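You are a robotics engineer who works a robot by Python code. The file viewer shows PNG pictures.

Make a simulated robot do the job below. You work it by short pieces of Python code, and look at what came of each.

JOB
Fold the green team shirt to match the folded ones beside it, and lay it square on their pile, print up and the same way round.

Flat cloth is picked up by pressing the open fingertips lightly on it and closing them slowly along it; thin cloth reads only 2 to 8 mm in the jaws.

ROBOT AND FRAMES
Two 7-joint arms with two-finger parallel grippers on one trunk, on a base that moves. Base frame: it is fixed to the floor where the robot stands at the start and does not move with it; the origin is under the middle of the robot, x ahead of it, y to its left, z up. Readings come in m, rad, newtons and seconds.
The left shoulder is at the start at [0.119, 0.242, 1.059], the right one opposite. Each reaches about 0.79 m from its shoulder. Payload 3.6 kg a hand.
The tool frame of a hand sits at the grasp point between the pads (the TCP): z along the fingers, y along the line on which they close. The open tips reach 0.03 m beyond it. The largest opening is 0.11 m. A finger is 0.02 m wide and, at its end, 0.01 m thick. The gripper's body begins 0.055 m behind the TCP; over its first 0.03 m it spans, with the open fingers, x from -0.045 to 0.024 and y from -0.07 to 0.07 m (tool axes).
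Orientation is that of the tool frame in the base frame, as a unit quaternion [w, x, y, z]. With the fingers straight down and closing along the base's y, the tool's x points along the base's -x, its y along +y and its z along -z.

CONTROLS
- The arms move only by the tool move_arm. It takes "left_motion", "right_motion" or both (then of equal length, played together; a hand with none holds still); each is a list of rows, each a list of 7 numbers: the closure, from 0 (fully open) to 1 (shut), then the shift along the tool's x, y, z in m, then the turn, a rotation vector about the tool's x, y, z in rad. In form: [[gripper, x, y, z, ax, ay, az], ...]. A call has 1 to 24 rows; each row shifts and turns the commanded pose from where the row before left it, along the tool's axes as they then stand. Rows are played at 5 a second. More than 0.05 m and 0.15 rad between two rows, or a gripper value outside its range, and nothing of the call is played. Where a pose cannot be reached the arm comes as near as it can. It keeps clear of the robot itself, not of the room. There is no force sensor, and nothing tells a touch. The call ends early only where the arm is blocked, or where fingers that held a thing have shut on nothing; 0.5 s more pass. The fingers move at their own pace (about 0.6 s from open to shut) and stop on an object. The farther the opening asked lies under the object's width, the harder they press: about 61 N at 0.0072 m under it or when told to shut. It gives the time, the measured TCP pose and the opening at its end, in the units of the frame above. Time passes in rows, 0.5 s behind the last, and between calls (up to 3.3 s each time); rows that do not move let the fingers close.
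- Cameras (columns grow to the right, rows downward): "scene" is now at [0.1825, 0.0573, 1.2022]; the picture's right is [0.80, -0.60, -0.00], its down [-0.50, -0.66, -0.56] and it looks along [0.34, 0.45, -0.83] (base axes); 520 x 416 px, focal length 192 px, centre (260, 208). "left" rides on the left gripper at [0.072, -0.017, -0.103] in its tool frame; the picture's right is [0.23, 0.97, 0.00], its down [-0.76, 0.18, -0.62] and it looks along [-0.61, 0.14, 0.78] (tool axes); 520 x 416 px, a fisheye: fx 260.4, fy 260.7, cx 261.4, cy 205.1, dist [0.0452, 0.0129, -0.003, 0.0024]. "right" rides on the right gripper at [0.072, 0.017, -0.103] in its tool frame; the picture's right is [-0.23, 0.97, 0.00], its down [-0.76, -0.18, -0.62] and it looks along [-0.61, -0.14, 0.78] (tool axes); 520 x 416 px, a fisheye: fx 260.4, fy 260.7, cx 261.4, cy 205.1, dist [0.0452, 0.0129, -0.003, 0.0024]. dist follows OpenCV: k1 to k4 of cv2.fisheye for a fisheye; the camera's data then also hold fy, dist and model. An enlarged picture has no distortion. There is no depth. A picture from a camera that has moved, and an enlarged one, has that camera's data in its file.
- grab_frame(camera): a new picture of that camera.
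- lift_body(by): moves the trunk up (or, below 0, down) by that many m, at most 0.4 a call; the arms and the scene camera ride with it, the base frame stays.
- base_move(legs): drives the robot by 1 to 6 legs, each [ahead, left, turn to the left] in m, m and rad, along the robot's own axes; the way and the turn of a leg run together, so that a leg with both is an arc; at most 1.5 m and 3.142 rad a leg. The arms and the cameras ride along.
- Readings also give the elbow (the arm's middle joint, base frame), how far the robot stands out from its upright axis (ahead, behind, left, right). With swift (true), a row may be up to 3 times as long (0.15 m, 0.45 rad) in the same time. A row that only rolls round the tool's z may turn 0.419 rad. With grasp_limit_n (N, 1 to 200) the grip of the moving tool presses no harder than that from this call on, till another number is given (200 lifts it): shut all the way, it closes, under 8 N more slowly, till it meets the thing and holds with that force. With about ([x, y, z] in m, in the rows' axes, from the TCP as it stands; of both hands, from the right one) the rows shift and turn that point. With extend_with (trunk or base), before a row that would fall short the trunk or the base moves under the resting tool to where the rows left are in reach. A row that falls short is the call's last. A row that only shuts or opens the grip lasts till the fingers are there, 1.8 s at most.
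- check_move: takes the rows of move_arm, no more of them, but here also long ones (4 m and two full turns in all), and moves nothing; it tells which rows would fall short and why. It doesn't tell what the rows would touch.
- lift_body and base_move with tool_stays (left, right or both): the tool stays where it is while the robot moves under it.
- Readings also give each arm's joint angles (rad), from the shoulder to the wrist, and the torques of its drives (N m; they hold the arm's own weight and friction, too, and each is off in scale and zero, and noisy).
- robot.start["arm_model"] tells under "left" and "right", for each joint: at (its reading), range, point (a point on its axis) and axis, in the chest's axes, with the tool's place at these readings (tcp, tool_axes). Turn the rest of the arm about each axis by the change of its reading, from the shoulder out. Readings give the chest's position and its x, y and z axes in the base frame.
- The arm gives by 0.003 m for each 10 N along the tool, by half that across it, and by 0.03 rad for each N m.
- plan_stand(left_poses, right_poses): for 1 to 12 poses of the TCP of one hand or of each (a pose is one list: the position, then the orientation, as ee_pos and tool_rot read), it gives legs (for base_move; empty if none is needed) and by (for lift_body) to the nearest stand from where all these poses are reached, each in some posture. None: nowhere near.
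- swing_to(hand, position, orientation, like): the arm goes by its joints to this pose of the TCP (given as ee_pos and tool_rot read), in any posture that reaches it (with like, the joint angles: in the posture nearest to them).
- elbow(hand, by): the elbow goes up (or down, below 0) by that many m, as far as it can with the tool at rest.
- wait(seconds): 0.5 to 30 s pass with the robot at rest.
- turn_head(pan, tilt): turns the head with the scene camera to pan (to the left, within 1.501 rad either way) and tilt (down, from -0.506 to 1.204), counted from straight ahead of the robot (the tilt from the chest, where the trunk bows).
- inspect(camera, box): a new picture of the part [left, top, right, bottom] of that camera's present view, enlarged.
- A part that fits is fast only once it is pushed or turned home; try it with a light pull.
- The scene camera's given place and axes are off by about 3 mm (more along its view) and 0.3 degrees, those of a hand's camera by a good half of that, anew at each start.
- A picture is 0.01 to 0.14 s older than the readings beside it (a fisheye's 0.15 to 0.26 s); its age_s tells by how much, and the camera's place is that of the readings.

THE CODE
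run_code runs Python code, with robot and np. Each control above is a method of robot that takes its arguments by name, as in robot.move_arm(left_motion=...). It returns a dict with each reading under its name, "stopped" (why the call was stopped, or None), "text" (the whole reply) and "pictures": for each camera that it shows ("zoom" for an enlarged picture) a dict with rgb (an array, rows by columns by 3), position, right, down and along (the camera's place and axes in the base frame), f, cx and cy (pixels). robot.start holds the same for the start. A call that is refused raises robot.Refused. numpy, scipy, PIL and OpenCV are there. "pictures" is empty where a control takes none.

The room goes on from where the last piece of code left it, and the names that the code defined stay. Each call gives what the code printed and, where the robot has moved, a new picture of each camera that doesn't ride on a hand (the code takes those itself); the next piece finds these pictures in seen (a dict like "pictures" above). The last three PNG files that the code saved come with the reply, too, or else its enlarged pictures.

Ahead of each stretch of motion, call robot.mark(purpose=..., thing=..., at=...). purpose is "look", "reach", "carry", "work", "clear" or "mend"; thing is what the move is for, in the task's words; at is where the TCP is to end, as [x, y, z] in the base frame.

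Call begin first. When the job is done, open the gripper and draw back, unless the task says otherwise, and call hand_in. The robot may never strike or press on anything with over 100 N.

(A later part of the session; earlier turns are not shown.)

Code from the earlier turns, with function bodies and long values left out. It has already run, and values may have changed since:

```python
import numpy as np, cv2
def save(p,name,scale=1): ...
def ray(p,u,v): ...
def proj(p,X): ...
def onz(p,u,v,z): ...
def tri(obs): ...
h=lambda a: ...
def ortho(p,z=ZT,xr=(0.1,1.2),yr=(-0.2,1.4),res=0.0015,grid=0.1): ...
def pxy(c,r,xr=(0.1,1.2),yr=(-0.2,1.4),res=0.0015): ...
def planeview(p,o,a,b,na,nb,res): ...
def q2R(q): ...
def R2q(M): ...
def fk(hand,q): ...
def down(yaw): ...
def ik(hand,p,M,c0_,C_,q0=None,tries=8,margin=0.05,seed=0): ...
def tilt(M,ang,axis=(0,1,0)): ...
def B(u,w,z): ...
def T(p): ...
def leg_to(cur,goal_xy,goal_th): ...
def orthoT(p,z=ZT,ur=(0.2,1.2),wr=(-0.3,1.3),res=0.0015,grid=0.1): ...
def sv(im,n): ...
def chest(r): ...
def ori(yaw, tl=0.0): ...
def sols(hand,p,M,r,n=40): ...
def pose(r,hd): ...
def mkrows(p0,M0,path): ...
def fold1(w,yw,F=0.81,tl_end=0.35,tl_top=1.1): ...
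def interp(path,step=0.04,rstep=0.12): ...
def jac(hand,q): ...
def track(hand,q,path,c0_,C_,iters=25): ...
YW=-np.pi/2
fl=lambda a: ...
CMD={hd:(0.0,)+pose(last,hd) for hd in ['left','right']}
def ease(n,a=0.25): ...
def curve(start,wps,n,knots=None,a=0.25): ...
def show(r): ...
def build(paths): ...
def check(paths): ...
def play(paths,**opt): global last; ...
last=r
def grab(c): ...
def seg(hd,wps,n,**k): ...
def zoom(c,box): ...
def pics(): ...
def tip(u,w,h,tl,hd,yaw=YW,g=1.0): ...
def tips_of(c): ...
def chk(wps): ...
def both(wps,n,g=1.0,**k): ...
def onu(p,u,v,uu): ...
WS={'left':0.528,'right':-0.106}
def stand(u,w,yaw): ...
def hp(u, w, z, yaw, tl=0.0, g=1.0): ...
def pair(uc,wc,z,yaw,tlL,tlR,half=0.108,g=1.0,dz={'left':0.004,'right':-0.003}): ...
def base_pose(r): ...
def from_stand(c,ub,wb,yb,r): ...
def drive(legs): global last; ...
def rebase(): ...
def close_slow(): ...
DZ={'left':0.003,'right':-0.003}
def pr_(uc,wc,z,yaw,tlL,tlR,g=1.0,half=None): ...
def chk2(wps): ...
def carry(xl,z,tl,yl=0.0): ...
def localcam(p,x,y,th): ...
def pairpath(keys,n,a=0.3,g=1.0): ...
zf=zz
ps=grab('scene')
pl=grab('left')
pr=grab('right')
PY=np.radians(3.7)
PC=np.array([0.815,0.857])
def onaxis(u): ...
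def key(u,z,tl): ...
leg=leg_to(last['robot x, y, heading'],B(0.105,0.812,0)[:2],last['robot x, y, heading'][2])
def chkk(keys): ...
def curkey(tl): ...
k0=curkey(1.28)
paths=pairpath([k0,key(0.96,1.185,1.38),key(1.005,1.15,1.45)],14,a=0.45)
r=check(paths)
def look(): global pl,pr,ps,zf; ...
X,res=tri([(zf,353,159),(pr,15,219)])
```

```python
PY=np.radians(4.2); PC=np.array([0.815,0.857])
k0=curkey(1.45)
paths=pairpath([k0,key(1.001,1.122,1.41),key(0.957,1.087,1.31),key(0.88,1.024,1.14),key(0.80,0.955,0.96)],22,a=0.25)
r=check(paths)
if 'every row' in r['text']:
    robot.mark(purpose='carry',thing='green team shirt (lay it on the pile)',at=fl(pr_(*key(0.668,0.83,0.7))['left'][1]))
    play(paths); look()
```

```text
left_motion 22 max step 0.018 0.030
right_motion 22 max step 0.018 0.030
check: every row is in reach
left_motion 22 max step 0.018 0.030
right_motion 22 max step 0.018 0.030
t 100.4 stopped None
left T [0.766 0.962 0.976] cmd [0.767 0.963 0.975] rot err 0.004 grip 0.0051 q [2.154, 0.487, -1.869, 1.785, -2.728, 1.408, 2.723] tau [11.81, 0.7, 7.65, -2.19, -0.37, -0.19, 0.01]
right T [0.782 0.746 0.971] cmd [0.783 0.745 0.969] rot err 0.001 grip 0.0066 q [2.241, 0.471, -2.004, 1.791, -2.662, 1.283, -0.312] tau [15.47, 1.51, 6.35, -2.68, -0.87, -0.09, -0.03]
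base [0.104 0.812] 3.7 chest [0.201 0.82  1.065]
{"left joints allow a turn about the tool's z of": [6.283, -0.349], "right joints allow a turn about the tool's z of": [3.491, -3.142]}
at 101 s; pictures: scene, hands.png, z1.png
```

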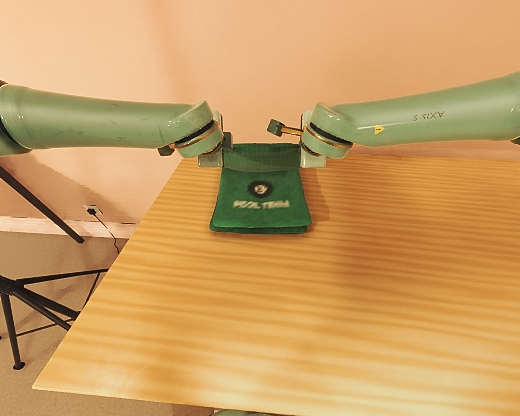

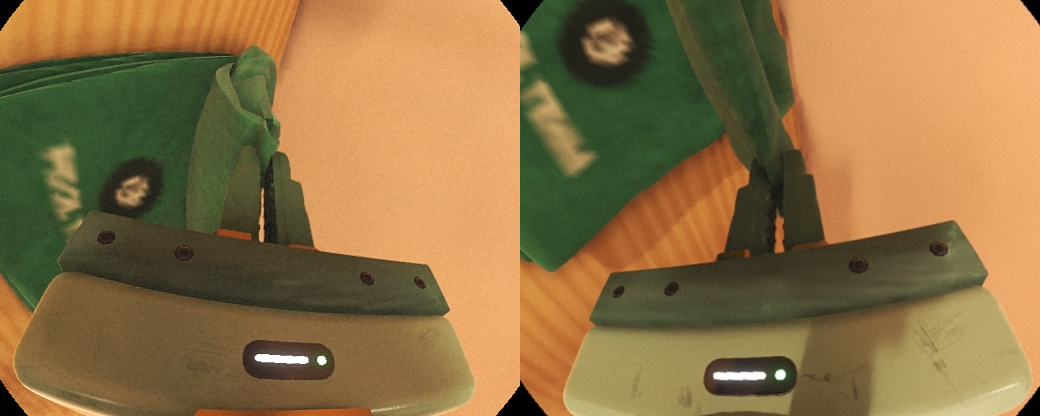

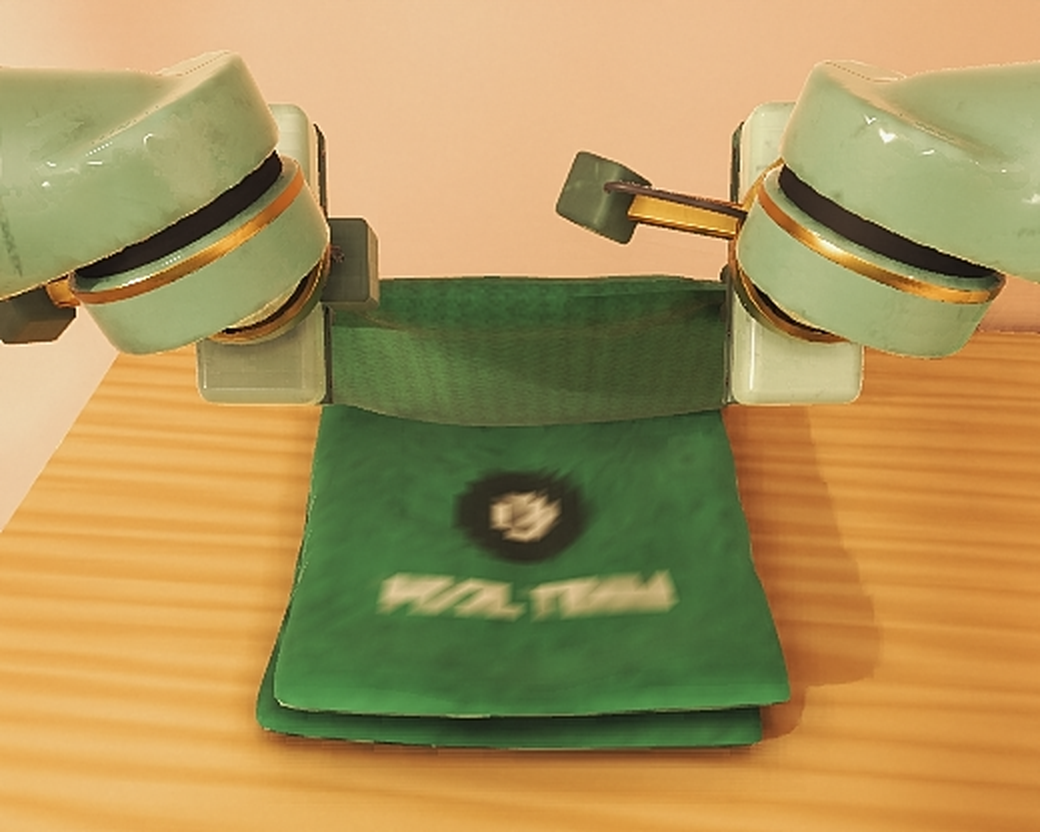

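```python
save(zoom('left',[160,20,320,190]),'z1.png',2)
save(zoom('right',[140,0,320,190]),'z2.png',1.5)
```

```text
at 102 s; pictures: z1.png, z2.png
```

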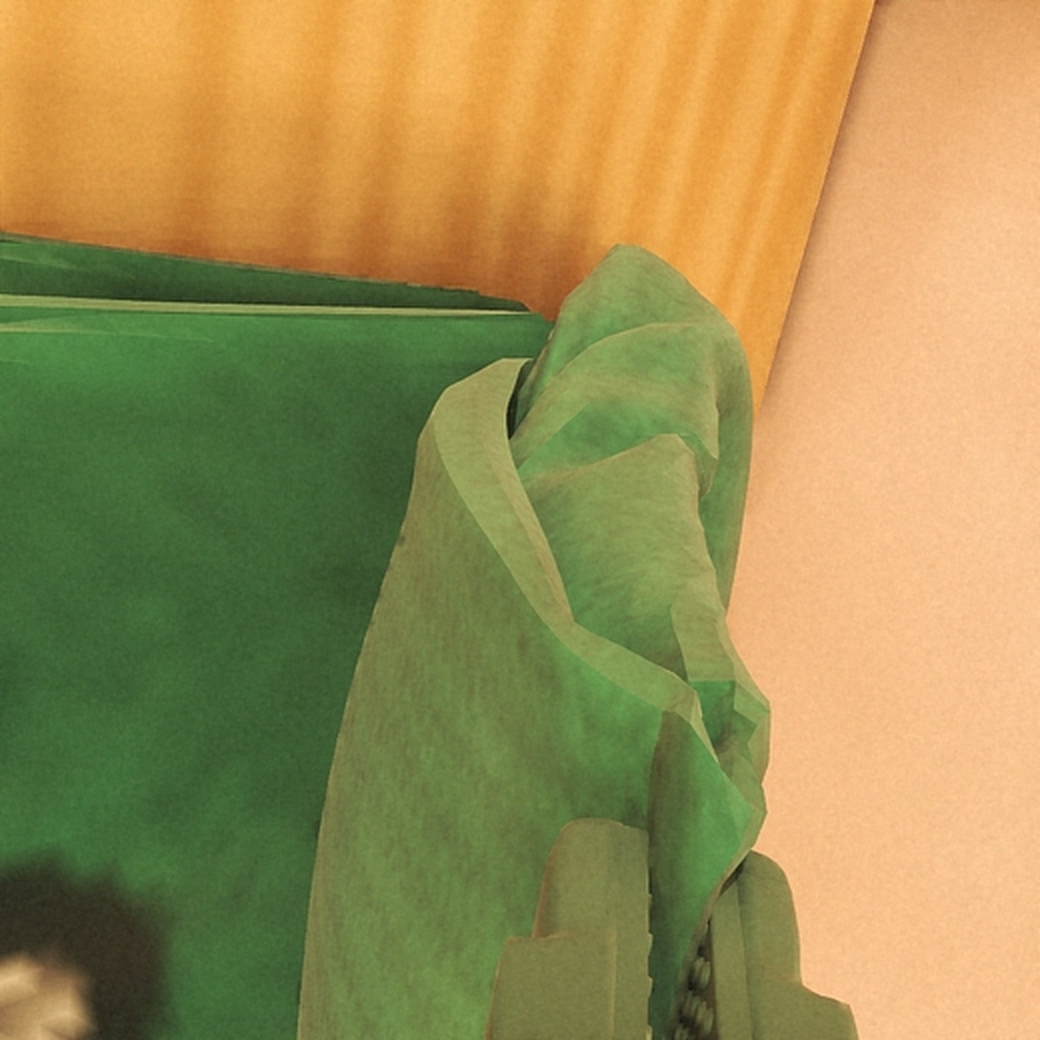

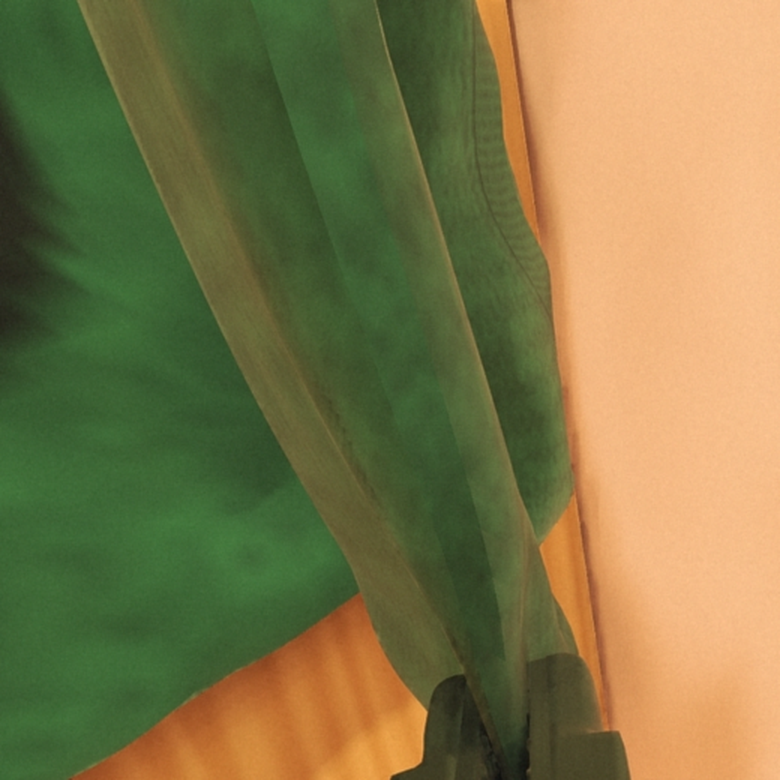

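```python
paths=pairpath([key(0.80,0.955,0.96),key(0.735,0.892,0.8),key(0.674,0.833,0.68)],14,a=0.35)
r=check(paths)
if 'every row' in r['text']:
    play(paths); look()
    sv(orthoT(zf,z=0.825,ur=(0.58,1.08),wr=(0.65,1.07),res=0.0006,grid=0.05),'o1.png')
```

```text
left_motion 14 max step 0.017 0.031
right_motion 14 max step 0.017 0.031
check: every row is in reach
left_motion 14 max step 0.017 0.031
right_motion 14 max step 0.017 0.031
t 105.4 stopped None
left T [0.646 0.953 0.861] cmd [0.647 0.954 0.859] rot err 0.003 grip 0.0051 q [2.046, 0.525, -1.963, 2.11, -2.745, 1.557, 2.894] tau [9.03, -0.51, 5.95, 0.85, 0.17, 0.0, 0.06]
right T [0.661 0.737 0.855] cmd [0.663 0.737 0.853] rot err 0.004 grip 0.0066 q [2.124, 0.518, -2.077, 2.115, -2.695, 1.426, -0.159] tau [12.64, 0.6, 5.6, -0.26, -0.54, 0.0, 0.06]
base [0.104 0.812] 3.7 chest [0.201 0.82  1.065]
{"left joints allow a turn about the tool's z of": [6.283, -0.175], "right joints allow a turn about the tool's z of": [3.316, -3.316]}
at 106 s; pictures: scene, hands.png, z1.png, o1.png
```

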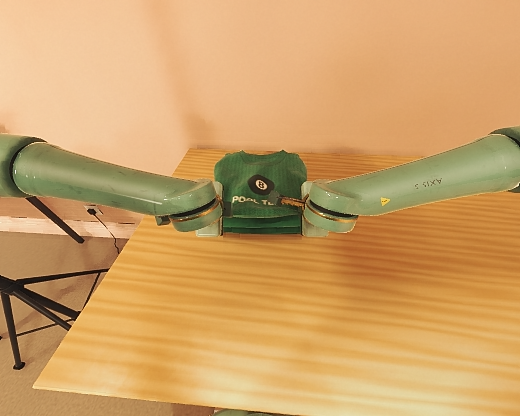

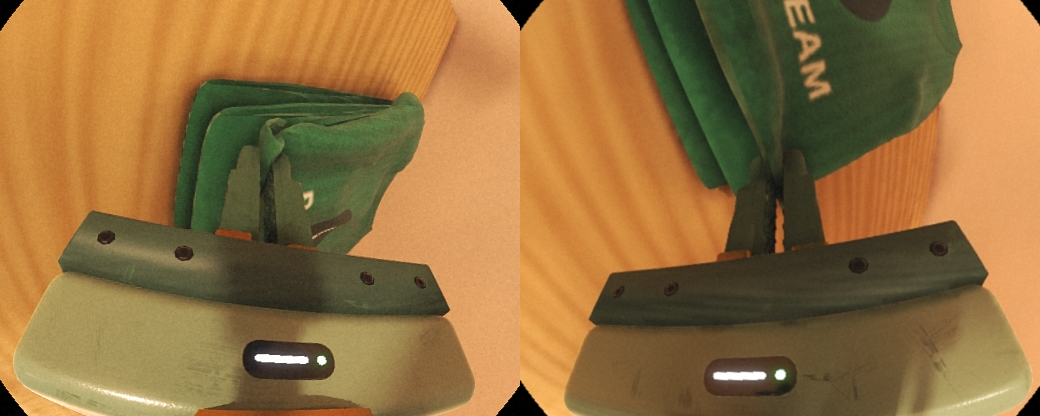

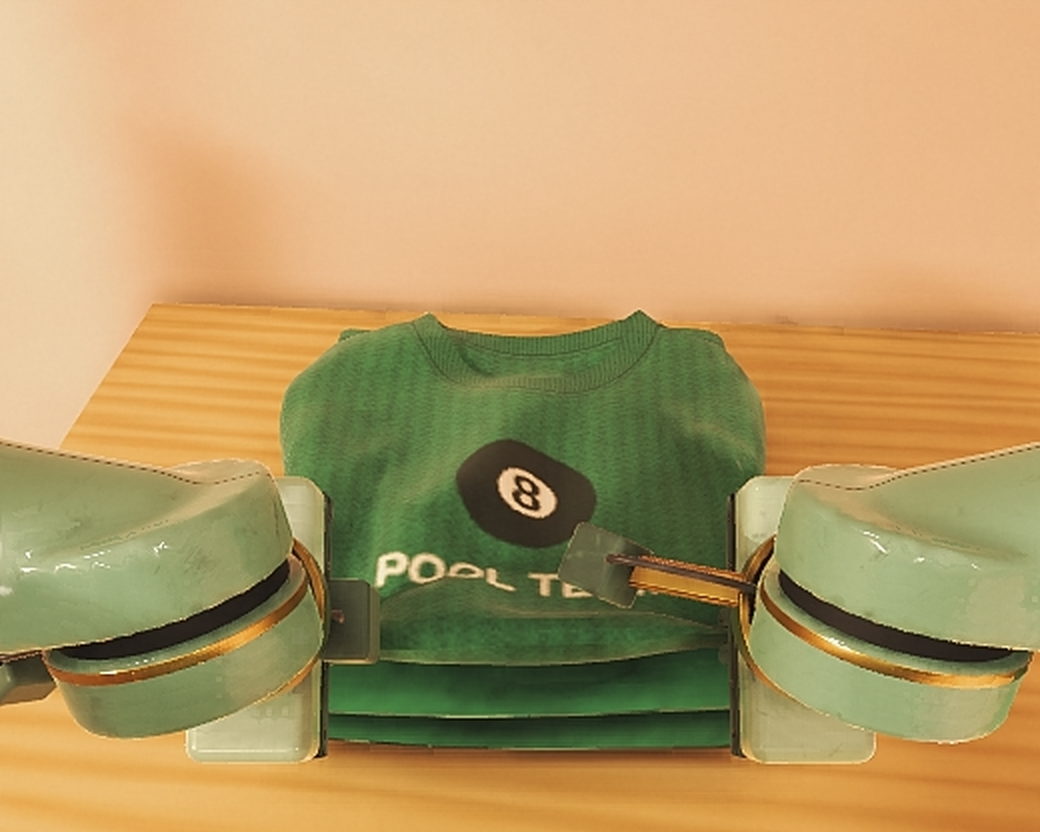

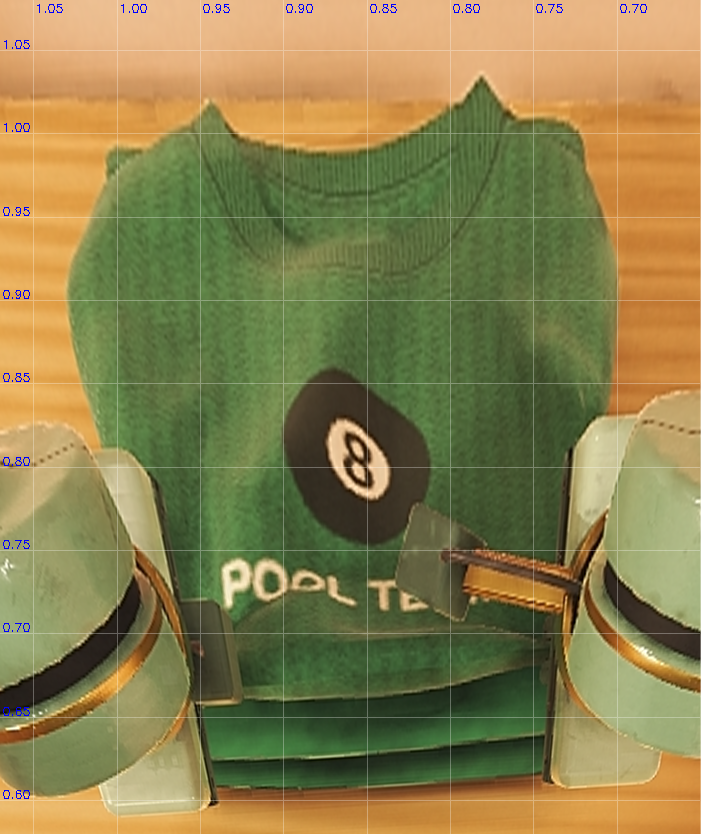

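```python
zl=zoom('left',[230,60,440,270]); save(zl,'z1.png',2)
zr=zoom('right',[250,0,460,210]); save(zr,'z2.png',2)
zs=zoom('scene',[205,135,315,225]); save(zs,'z3.png',2)
```

```text
at 106 s; pictures: z1.png, z2.png, z3.png
```

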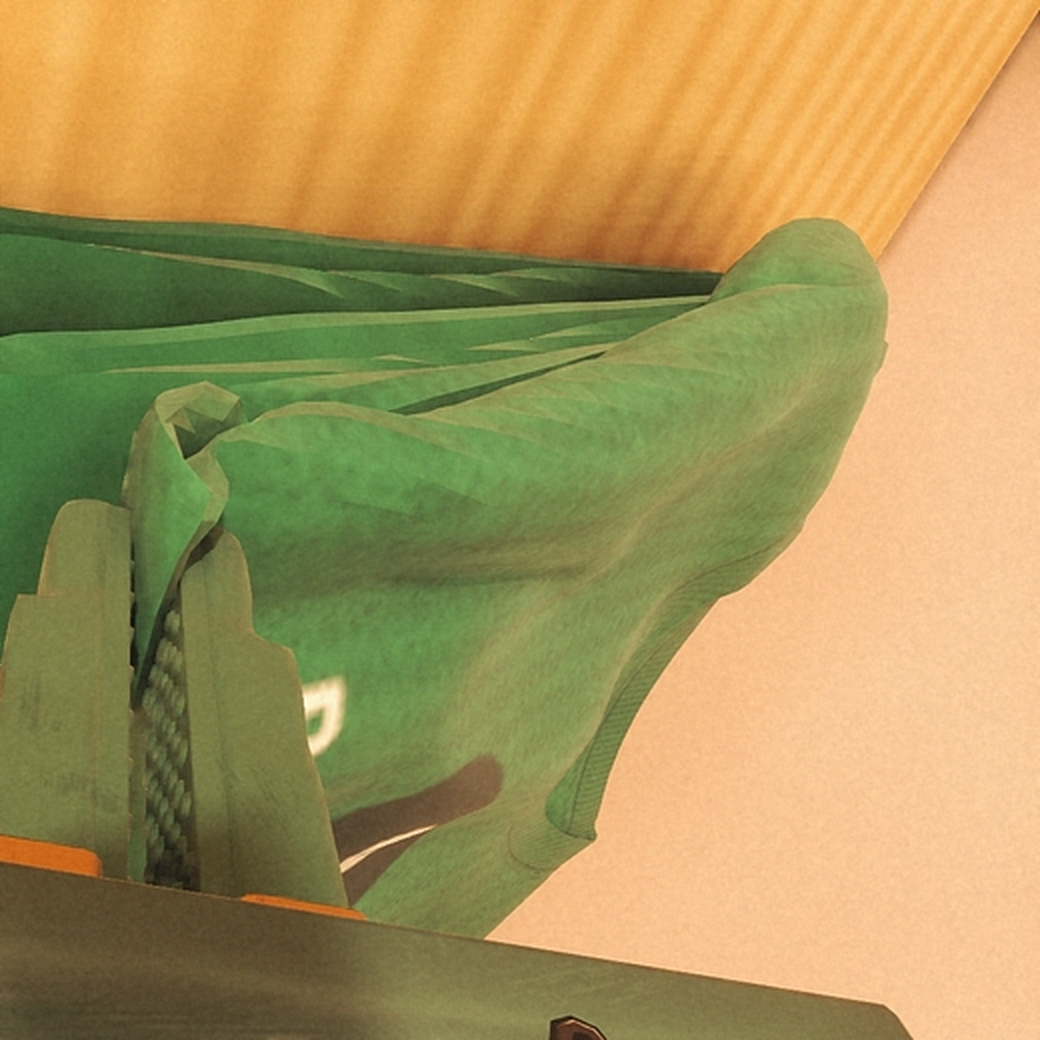

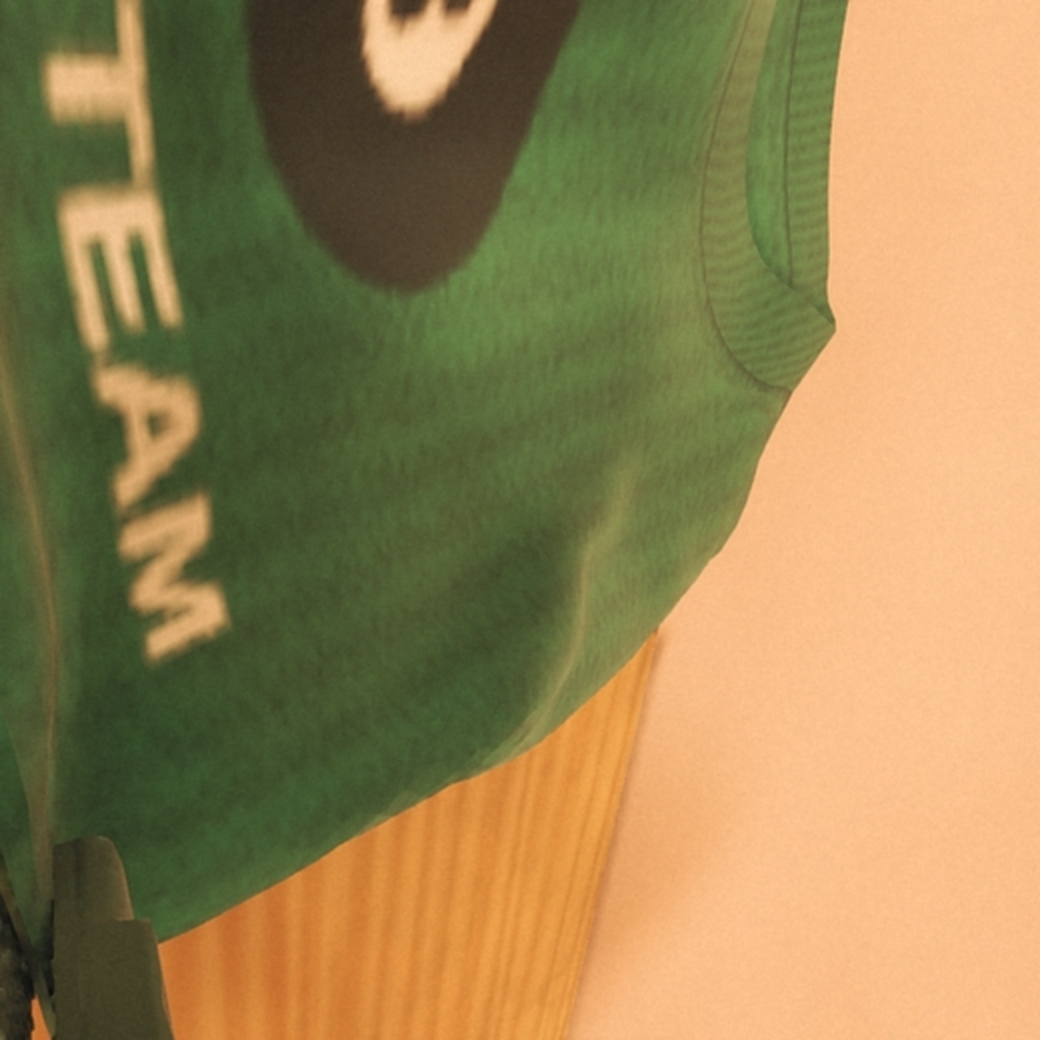

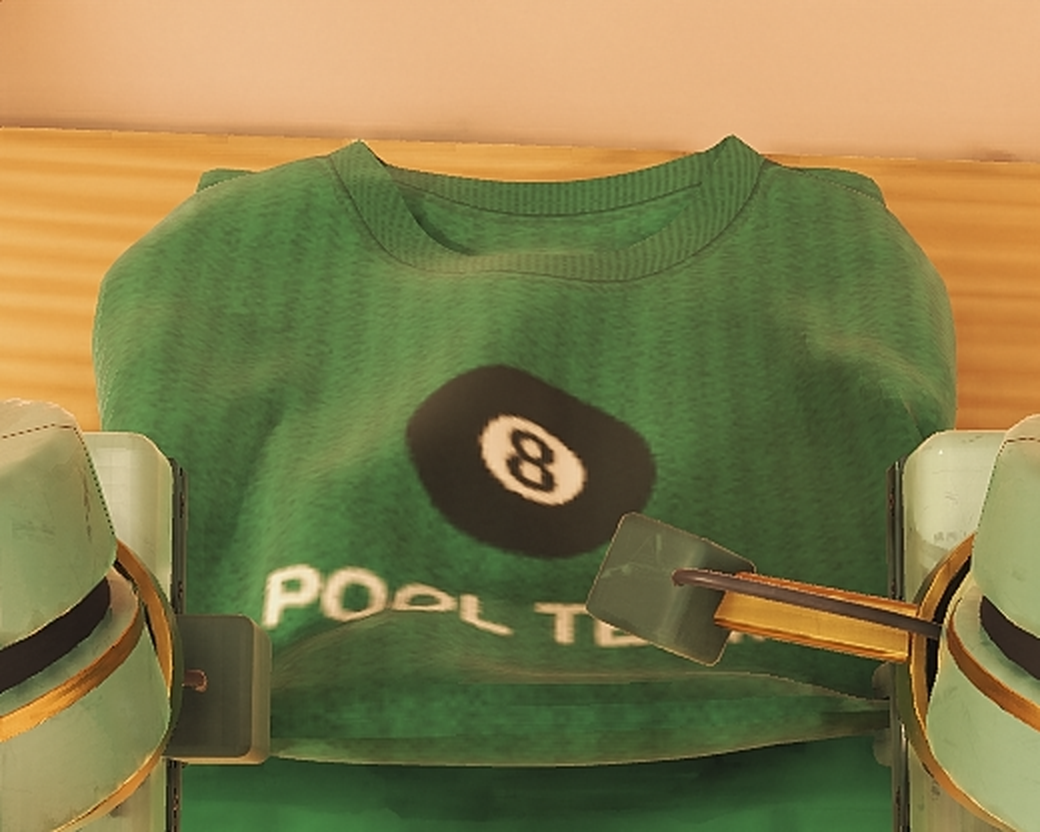

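```python
for n,obs in {'neck R':[(zs,365.5,68),(zr,417,161),(zl,298,419)],'neck L':[(zs,179.5,70),(zl,360,298)],'M top':[(zf,340,303),(zr,113,312)],'P top':[(zs,152,284),(zl,171,340)],'ball L':[(zs,240,184),(zl,250,384)],'ball R':[(zs,327,240),(zr,205,146)],'hem L':[(zs,101,87),(zl,443,172)],'collar seam R':[(zs,382,80),(zr,395,196)]}.items():
    X,res=tri(obs); print(n,T(X),res)
for z_ in [0.82,0.835,0.85]:
    print(z_,'L bulge',T(onz(zs,46,170,z_)),T(onz(zl,410,110,z_)),'R bulge',T(onz(zs,478,180,z_)))
```

```text
neck R [0.997 0.785 0.843] [0.002 0.009 0.008]
neck L [0.944 0.924 0.856] [0.011 0.011]
M top [0.712 0.768 0.835] [0.009 0.009]
P top [0.728 0.923 0.842] [0.003 0.003]
ball L [0.827 0.875 0.849] [0.002 0.002]
ball R [0.818 0.812 0.806] [0. 0.]
hem L [0.964 1.    0.838] [0.001 0.001]
collar seam R [1.025 0.766 0.818] [0. 0.]
0.82 L bulge [0.871 1.027 0.82 ] [0.907 1.025 0.82 ] R bulge [0.879 0.699 0.82 ]
0.835 L bulge [0.85  1.019 0.835] [0.861 1.024 0.835] R bulge [0.858 0.704 0.835]
0.85 L bulge [0.829 1.012 0.85 ] [0.815 1.023 0.85 ] R bulge [0.837 0.709 0.85 ]
at 106 s; pictures: none, as the robot has not moved
```

```python
seq=[pr_(*key(0.669,0.830,0.66),g=1.0),pr_(*key(0.663,0.832,0.65),g=0.82),pr_(*key(0.658,0.836,0.63),g=0.72),pr_(*key(0.652,0.843,0.61),g=0.68)]
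paths={hd:[s[hd] for s in seq] for hd in WS}
w1=pr_(*key(0.632,0.875,0.55),g=0.65,half=0.115); w2=pr_(*key(0.65,0.93,0.5),g=0.65,half=0.17); w3=pr_(*key(0.71,0.95,0.5),g=0.65,half=0.23)
for hd in WS: paths[hd]+=curve(paths[hd][-1],[w1[hd],w2[hd],w3[hd]],11,a=0.3)
r=check(paths)
if 'every row' in r['text']:
    robot.mark(purpose='clear',thing='green team shirt',at=fl(paths['left'][-1][1]))
    play(paths); look()
    zs=zoom('scene',[200,135,325,240]); save(zs,'z1.png',2)
    sv(np.hstack([orthoT(zs,z=0.83,ur=(0.58,1.08),wr=(0.65,1.07),res=0.0008,grid=0.05),orthoT(pl,z=0.83,ur=(0.58,1.08),wr=(0.65,1.07),res=0.0008,grid=0.05)]),'o1.png')
```

```text
left_motion 15 max step 0.028 0.031
right_motion 15 max step 0.027 0.031
check: every row is in reach
left_motion 15 max step 0.028 0.031
right_motion 15 max step 0.027 0.031
t 109.4 stopped None
left T [0.677 1.077 0.98 ] cmd [0.679 1.078 0.979] rot err 0.003 grip 0.0382 q [2.264, 0.855, -1.813, 1.92, -2.192, 1.555, 2.218] tau [9.56, -3.3, 7.19, -1.52, -0.26, -0.31, 0.09]
right T [0.711 0.619 0.974] cmd [0.713 0.619 0.973] rot err 0.003 grip 0.0386 q [2.374, 0.84, -1.983, 1.904, -2.087, 1.407, -0.902] tau [12.56, -1.56, 6.21, -2.39, -0.58, -0.22, 0.0]
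base [0.104 0.812] 3.7 chest [0.2   0.82  1.067]
{"left joints allow a turn about the tool's z of": [5.411, -1.222], "right joints allow a turn about the tool's z of": [4.363, -2.269]}
at 109 s; pictures: scene, hands.png, z1.png, o1.png
```

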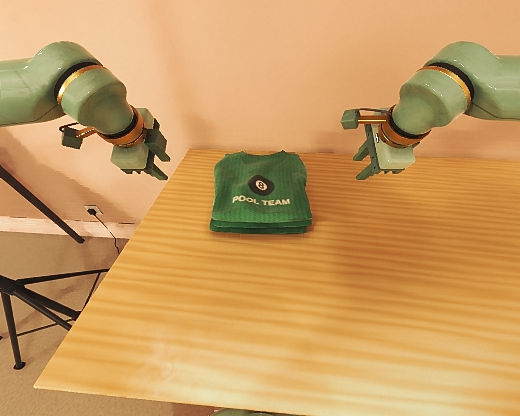

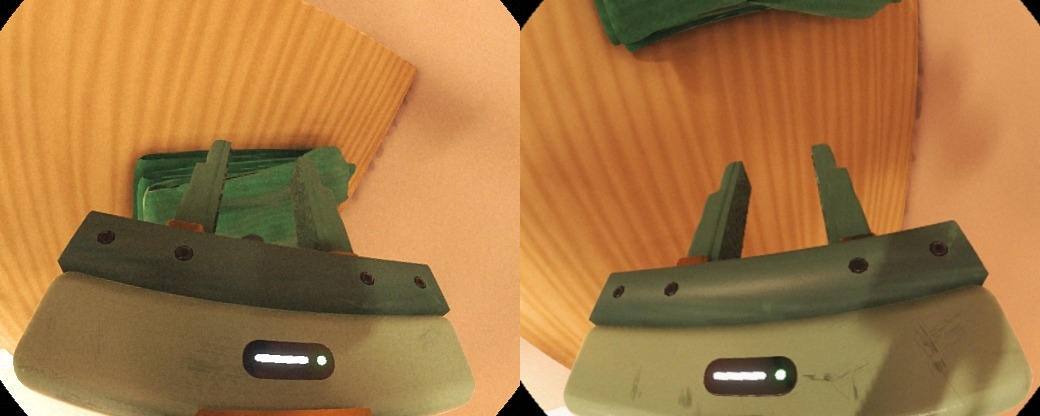

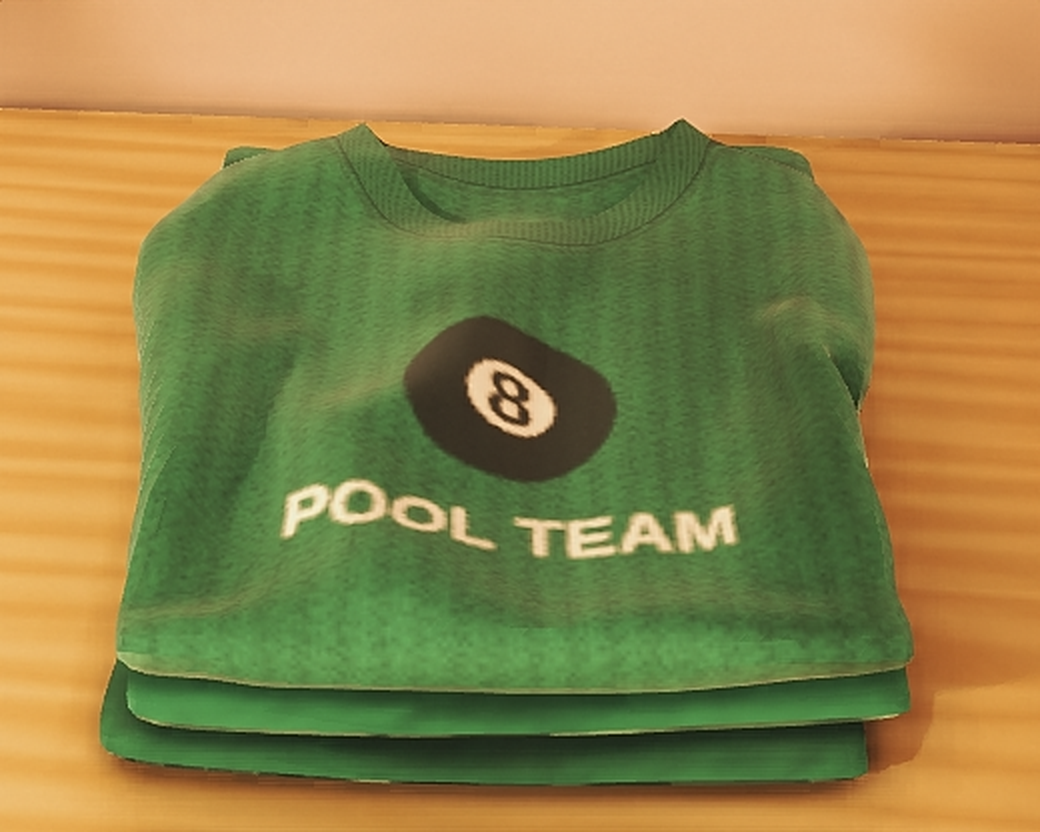

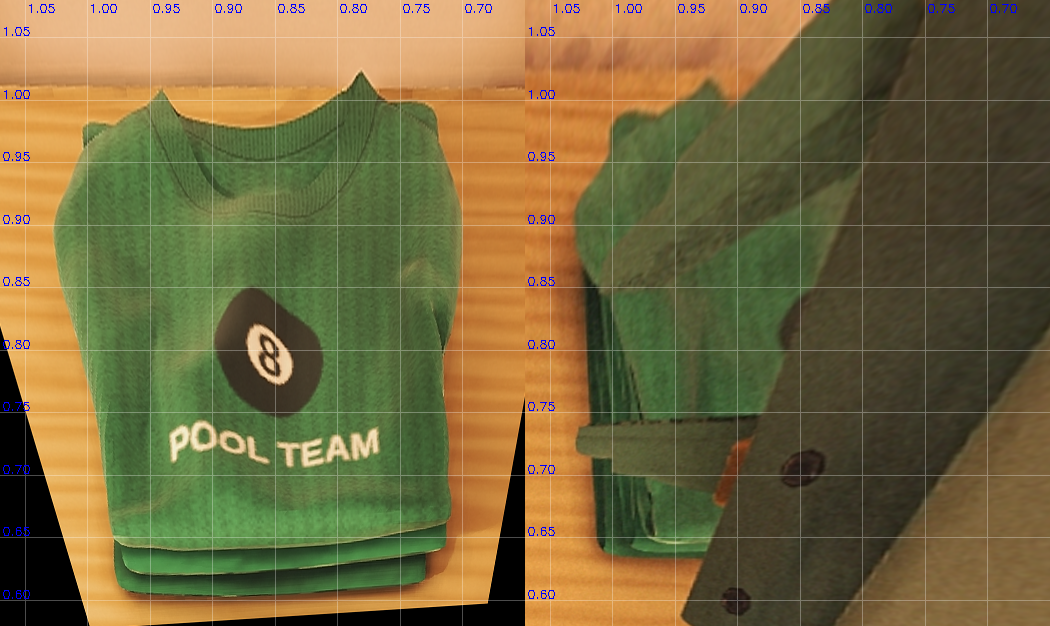

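```python
zl=zoom('left',[125,130,365,250]); save(zl,'z1.png',2.4)
zl2=zoom('left',[280,130,370,220]); save(zl2,'z2.png',1.6)
zr=zoom('right',[60,0,400,70]); save(zr,'z3.png',2.4)
```

```text
at 109 s; pictures: z1.png, z2.png, z3.png
```

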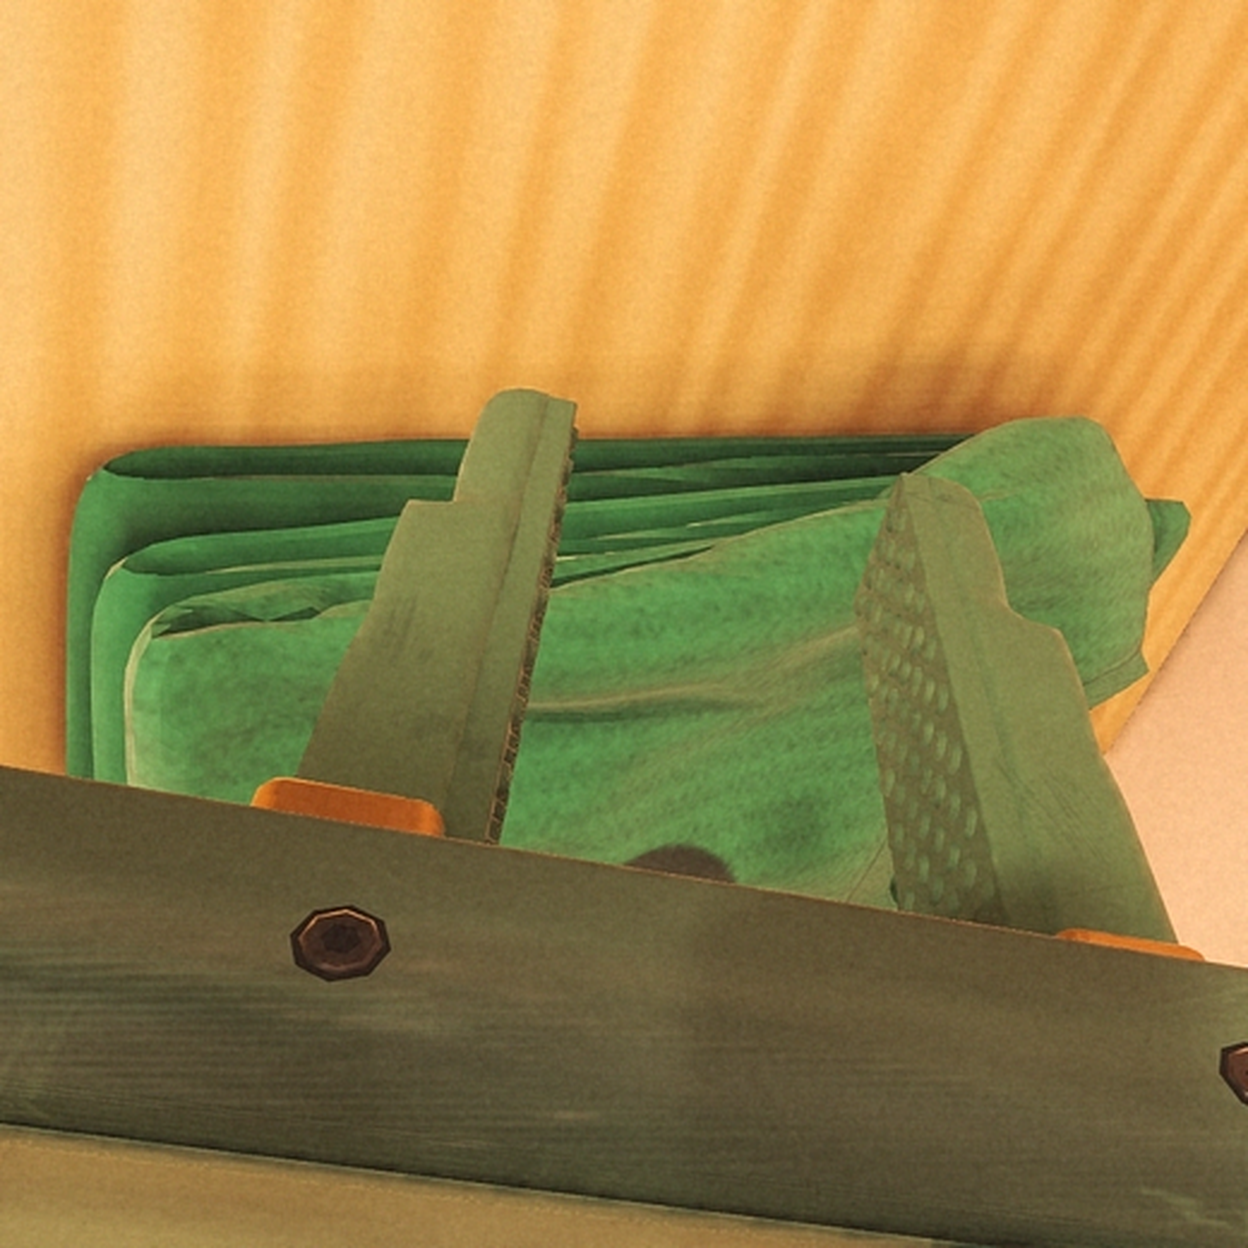

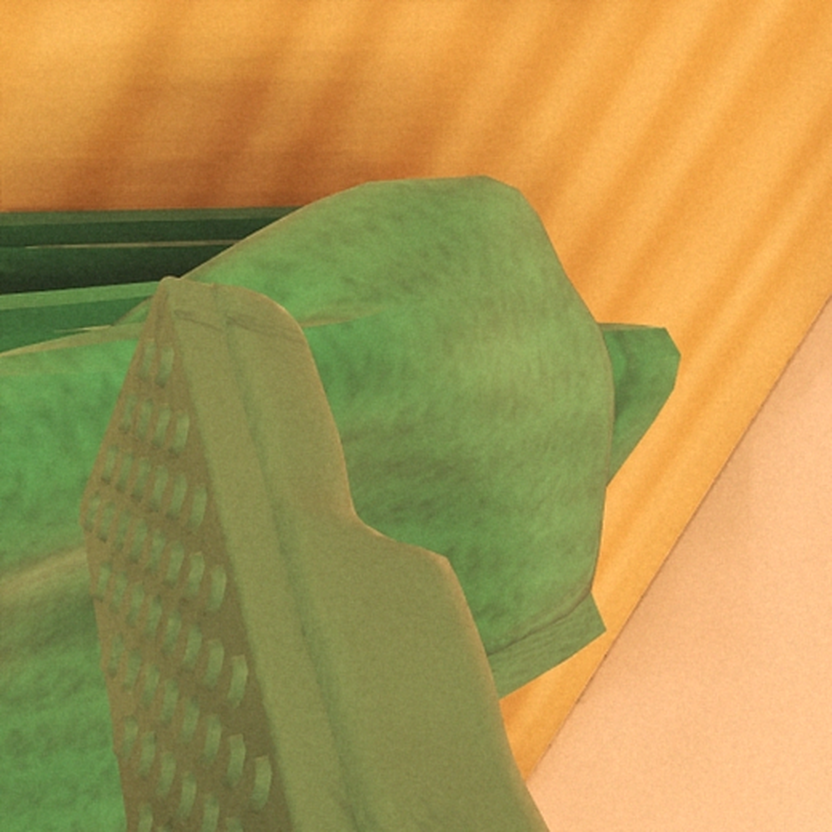

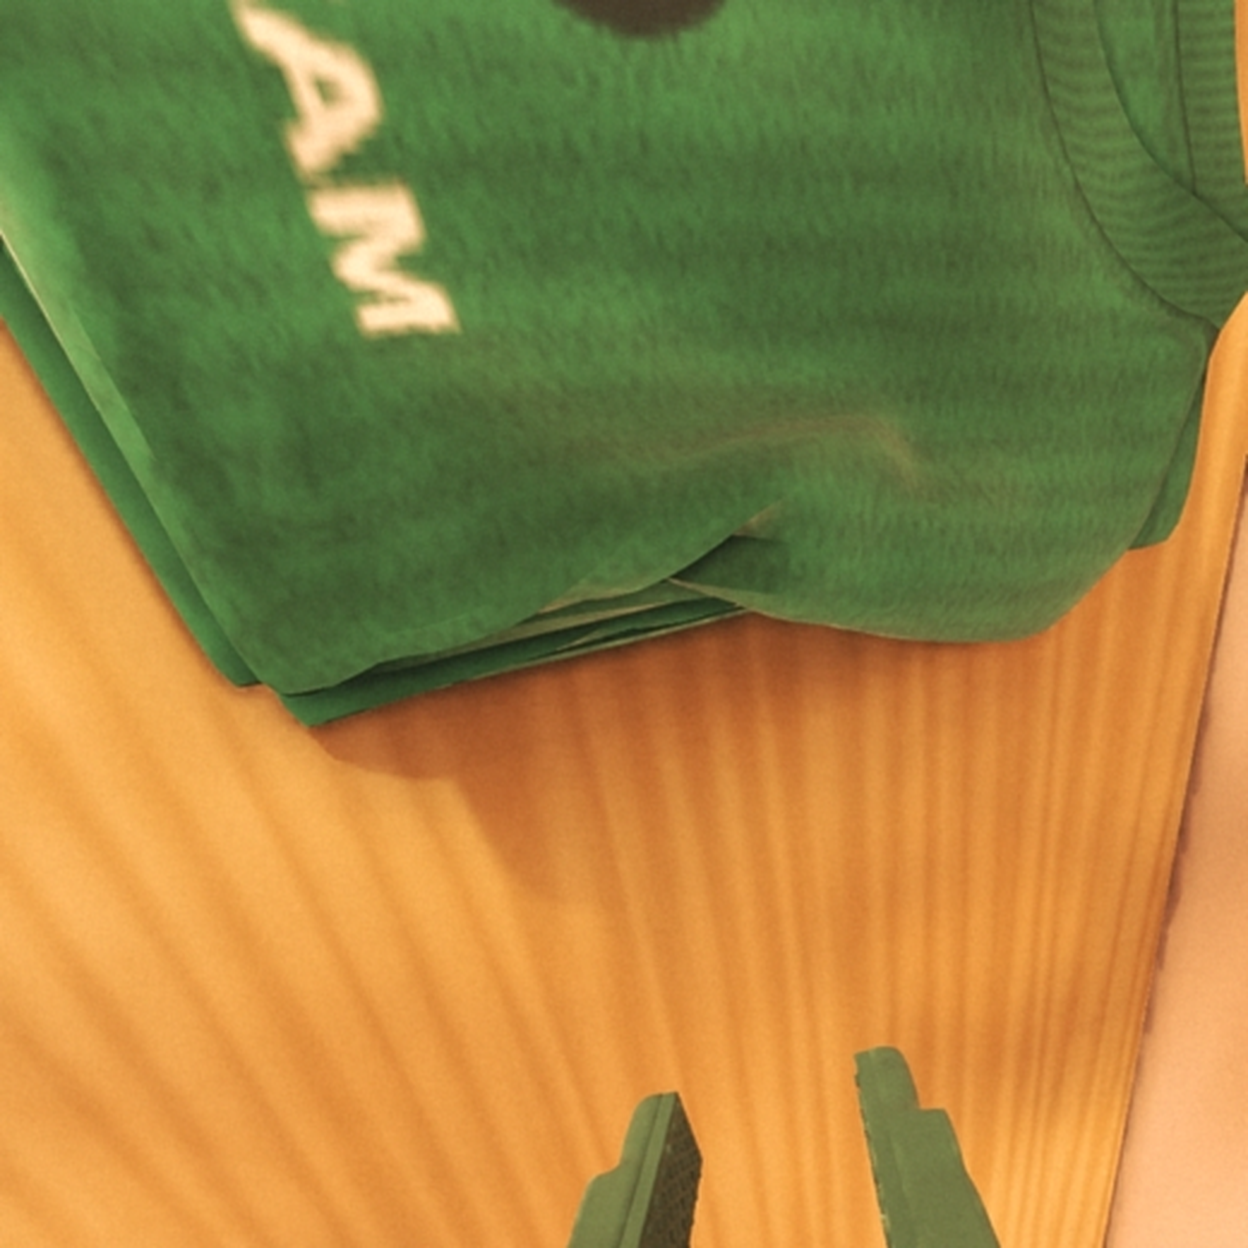

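```python
def side(u,z,half,tl=0.75,inw=0.2,g=0.88,wc=None):
    wc=0.865+(u-0.91)*np.tan(PY) if wc is None else wc
    e=np.array([-np.sin(PY),np.cos(PY)]); out={}
    for hd,s in [('left',1),('right',-1)]:
        out[hd]=hp(u+s*half*e[0],wc+s*half*e[1],z+DZ[hd],YW+PY-s*inw,tl,g)
    return out
a=side(0.85,0.89,0.215,0.68,0.15,0.8); b=side(0.908,0.825,0.195)
paths={hd:seg(hd,[a[hd],b[hd]],13,a=0.35) for hd in WS}
push={hd:curve(b[hd],[side(0.908,0.825,0.141)[hd]],9,a=0.3) for hd in WS}
r=check({hd:paths[hd]+push[hd] for hd in WS})
if 'every row' in r['text']:
    robot.mark(purpose='reach',thing='green team shirt (its bulging shoulder folds)',at=fl(b['left'][1]))
    play(paths); look()
    zs=zoom('scene',[190,120,335,240]); save(zs,'z1.png',2)
    a_=zoom('left',[150,60,400,260]); b_=zoom('right',[130,0,400,230])
    sv(np.hstack([a_['rgb'],b_['rgb']]),'z2.png')
```

```text
left_motion 22 max step 0.026 0.040
right_motion 22 max step 0.026 0.040
check: every row is in reach
left_motion 13 max step 0.026 0.040
right_motion 13 max step 0.026 0.040
t 112.4 stopped None
left T [0.873 1.061 0.85 ] cmd [0.873 1.062 0.85 ] rot err 0.004 grip 0.0133 q [1.796, 0.483, -1.714, 1.089, -2.185, 0.857, 1.988] tau [13.08, 1.08, 7.02, 0.47, -0.2, -0.58, 0.07]
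right T [0.901 0.666 0.844] cmd [0.903 0.665 0.844] rot err 0.004 grip 0.0148 q [1.857, 0.45, -1.869, 1.044, -2.019, 0.749, -1.161] tau [19.22, 1.81, 5.06, -1.37, -0.47, -0.37, 0.01]
base [0.104 0.812] 3.7 chest [0.201 0.82  1.065]
{"left joints allow a turn about the tool's z of": [5.061, -1.396], "right joints allow a turn about the tool's z of": [4.712, -1.92]}
at 112 s; pictures: scene, hands.png, z1.png, z2.png
```

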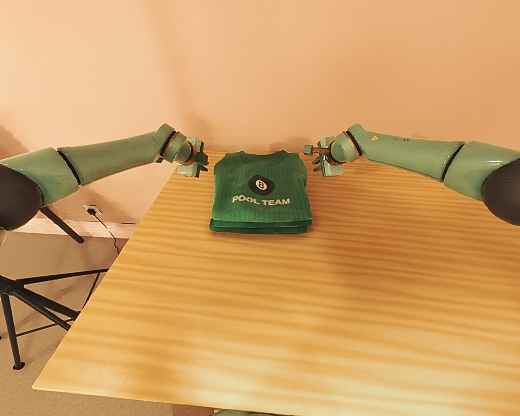

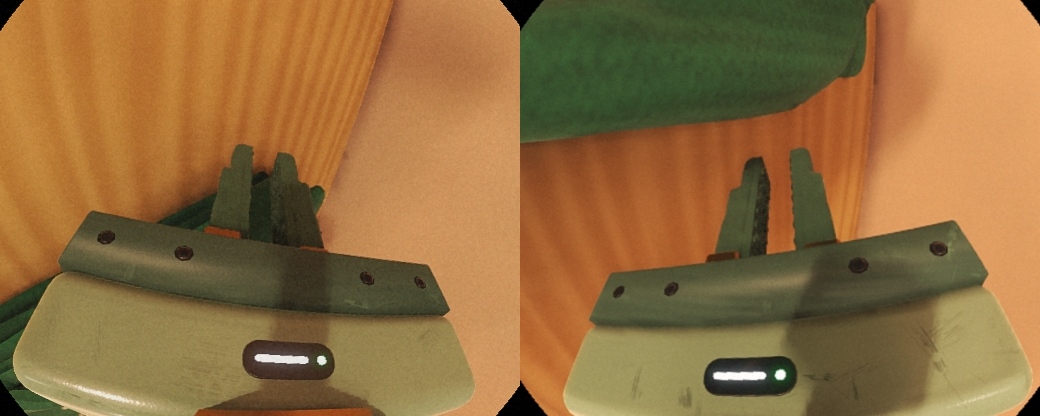

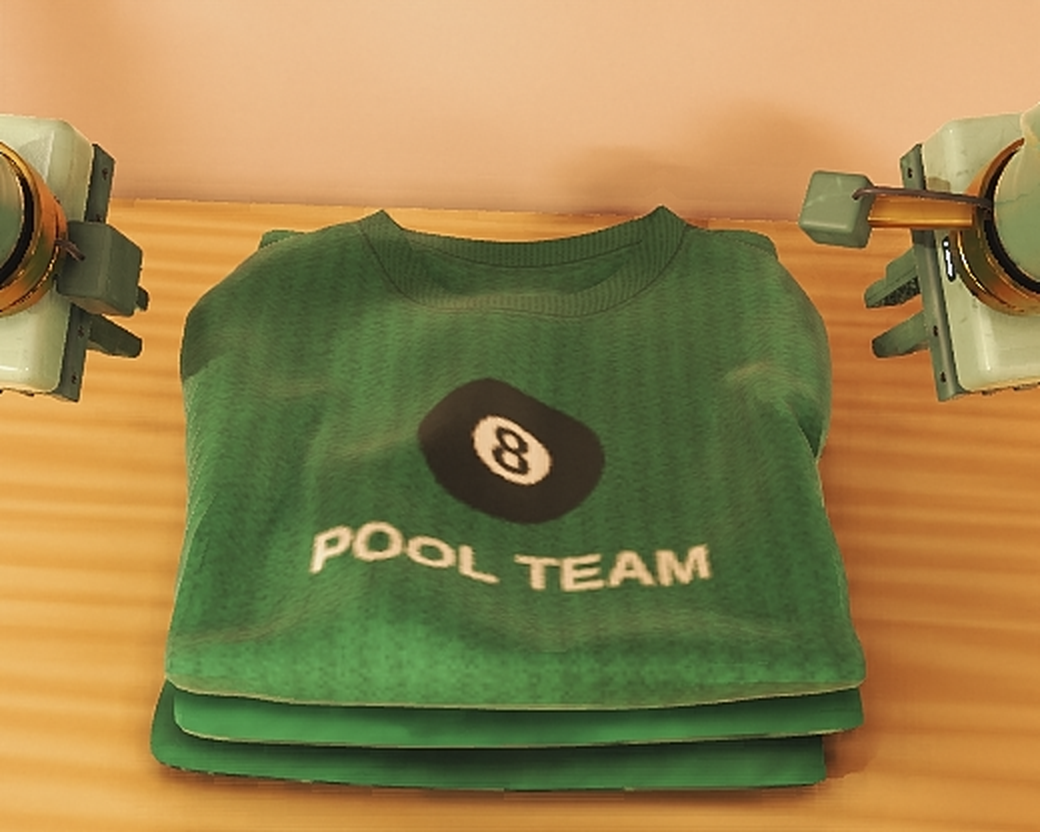

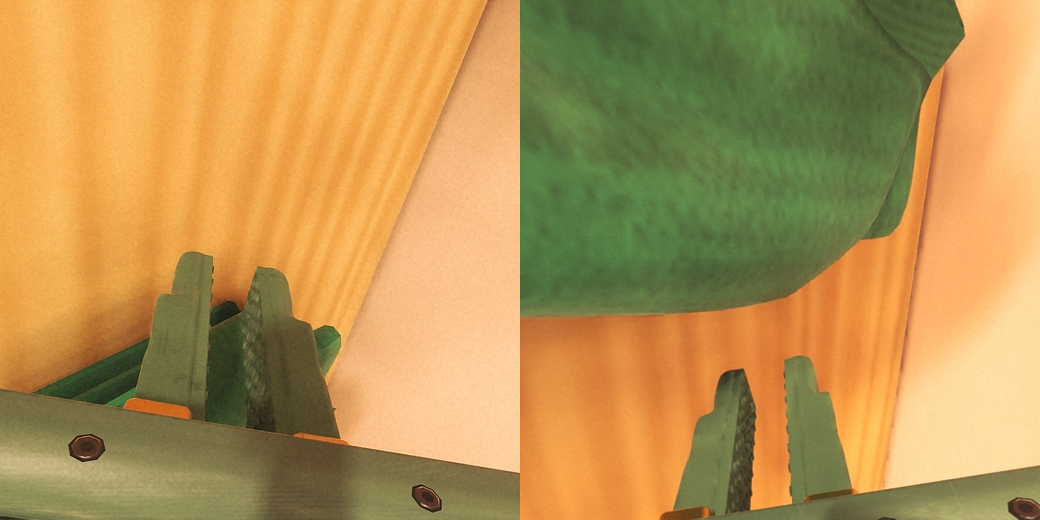

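```python
robot.mark(purpose='work',thing='green team shirt (square its shoulder folds with the pile)',at=fl(push['left'][-1][1]))
play(push); look()
zs=zoom('scene',[190,120,335,240]); save(zs,'z1.png',2)
```

```text
left_motion 9 max step 0.008 0.000
right_motion 9 max step 0.008 0.000
t 114.5 stopped None
left T [0.876 1.013 0.852] cmd [0.877 1.008 0.85 ] rot err 0.012 grip 0.0129 q [1.812, 0.367, -1.752, 1.047, -2.238, 0.89, 2.089] tau [12.5, -11.2, 7.64, 5.34, 0.69, -1.3, 0.33]
right T [0.898 0.716 0.845] cmd [0.899 0.719 0.844] rot err 0.011 grip 0.0129 q [1.861, 0.339, -1.883, 1.011, -2.087, 0.792, -1.059] tau [18.19, -4.81, 6.56, 1.76, 0.46, -1.11, 0.11]
base [0.104 0.812] 3.7 chest [0.2   0.82  1.065]
{"left joints allow a turn about the tool's z of": [5.236, -1.396], "right joints allow a turn about the tool's z of": [4.538, -2.094]}
at 115 s; pictures: scene, hands.png, z1.png
```

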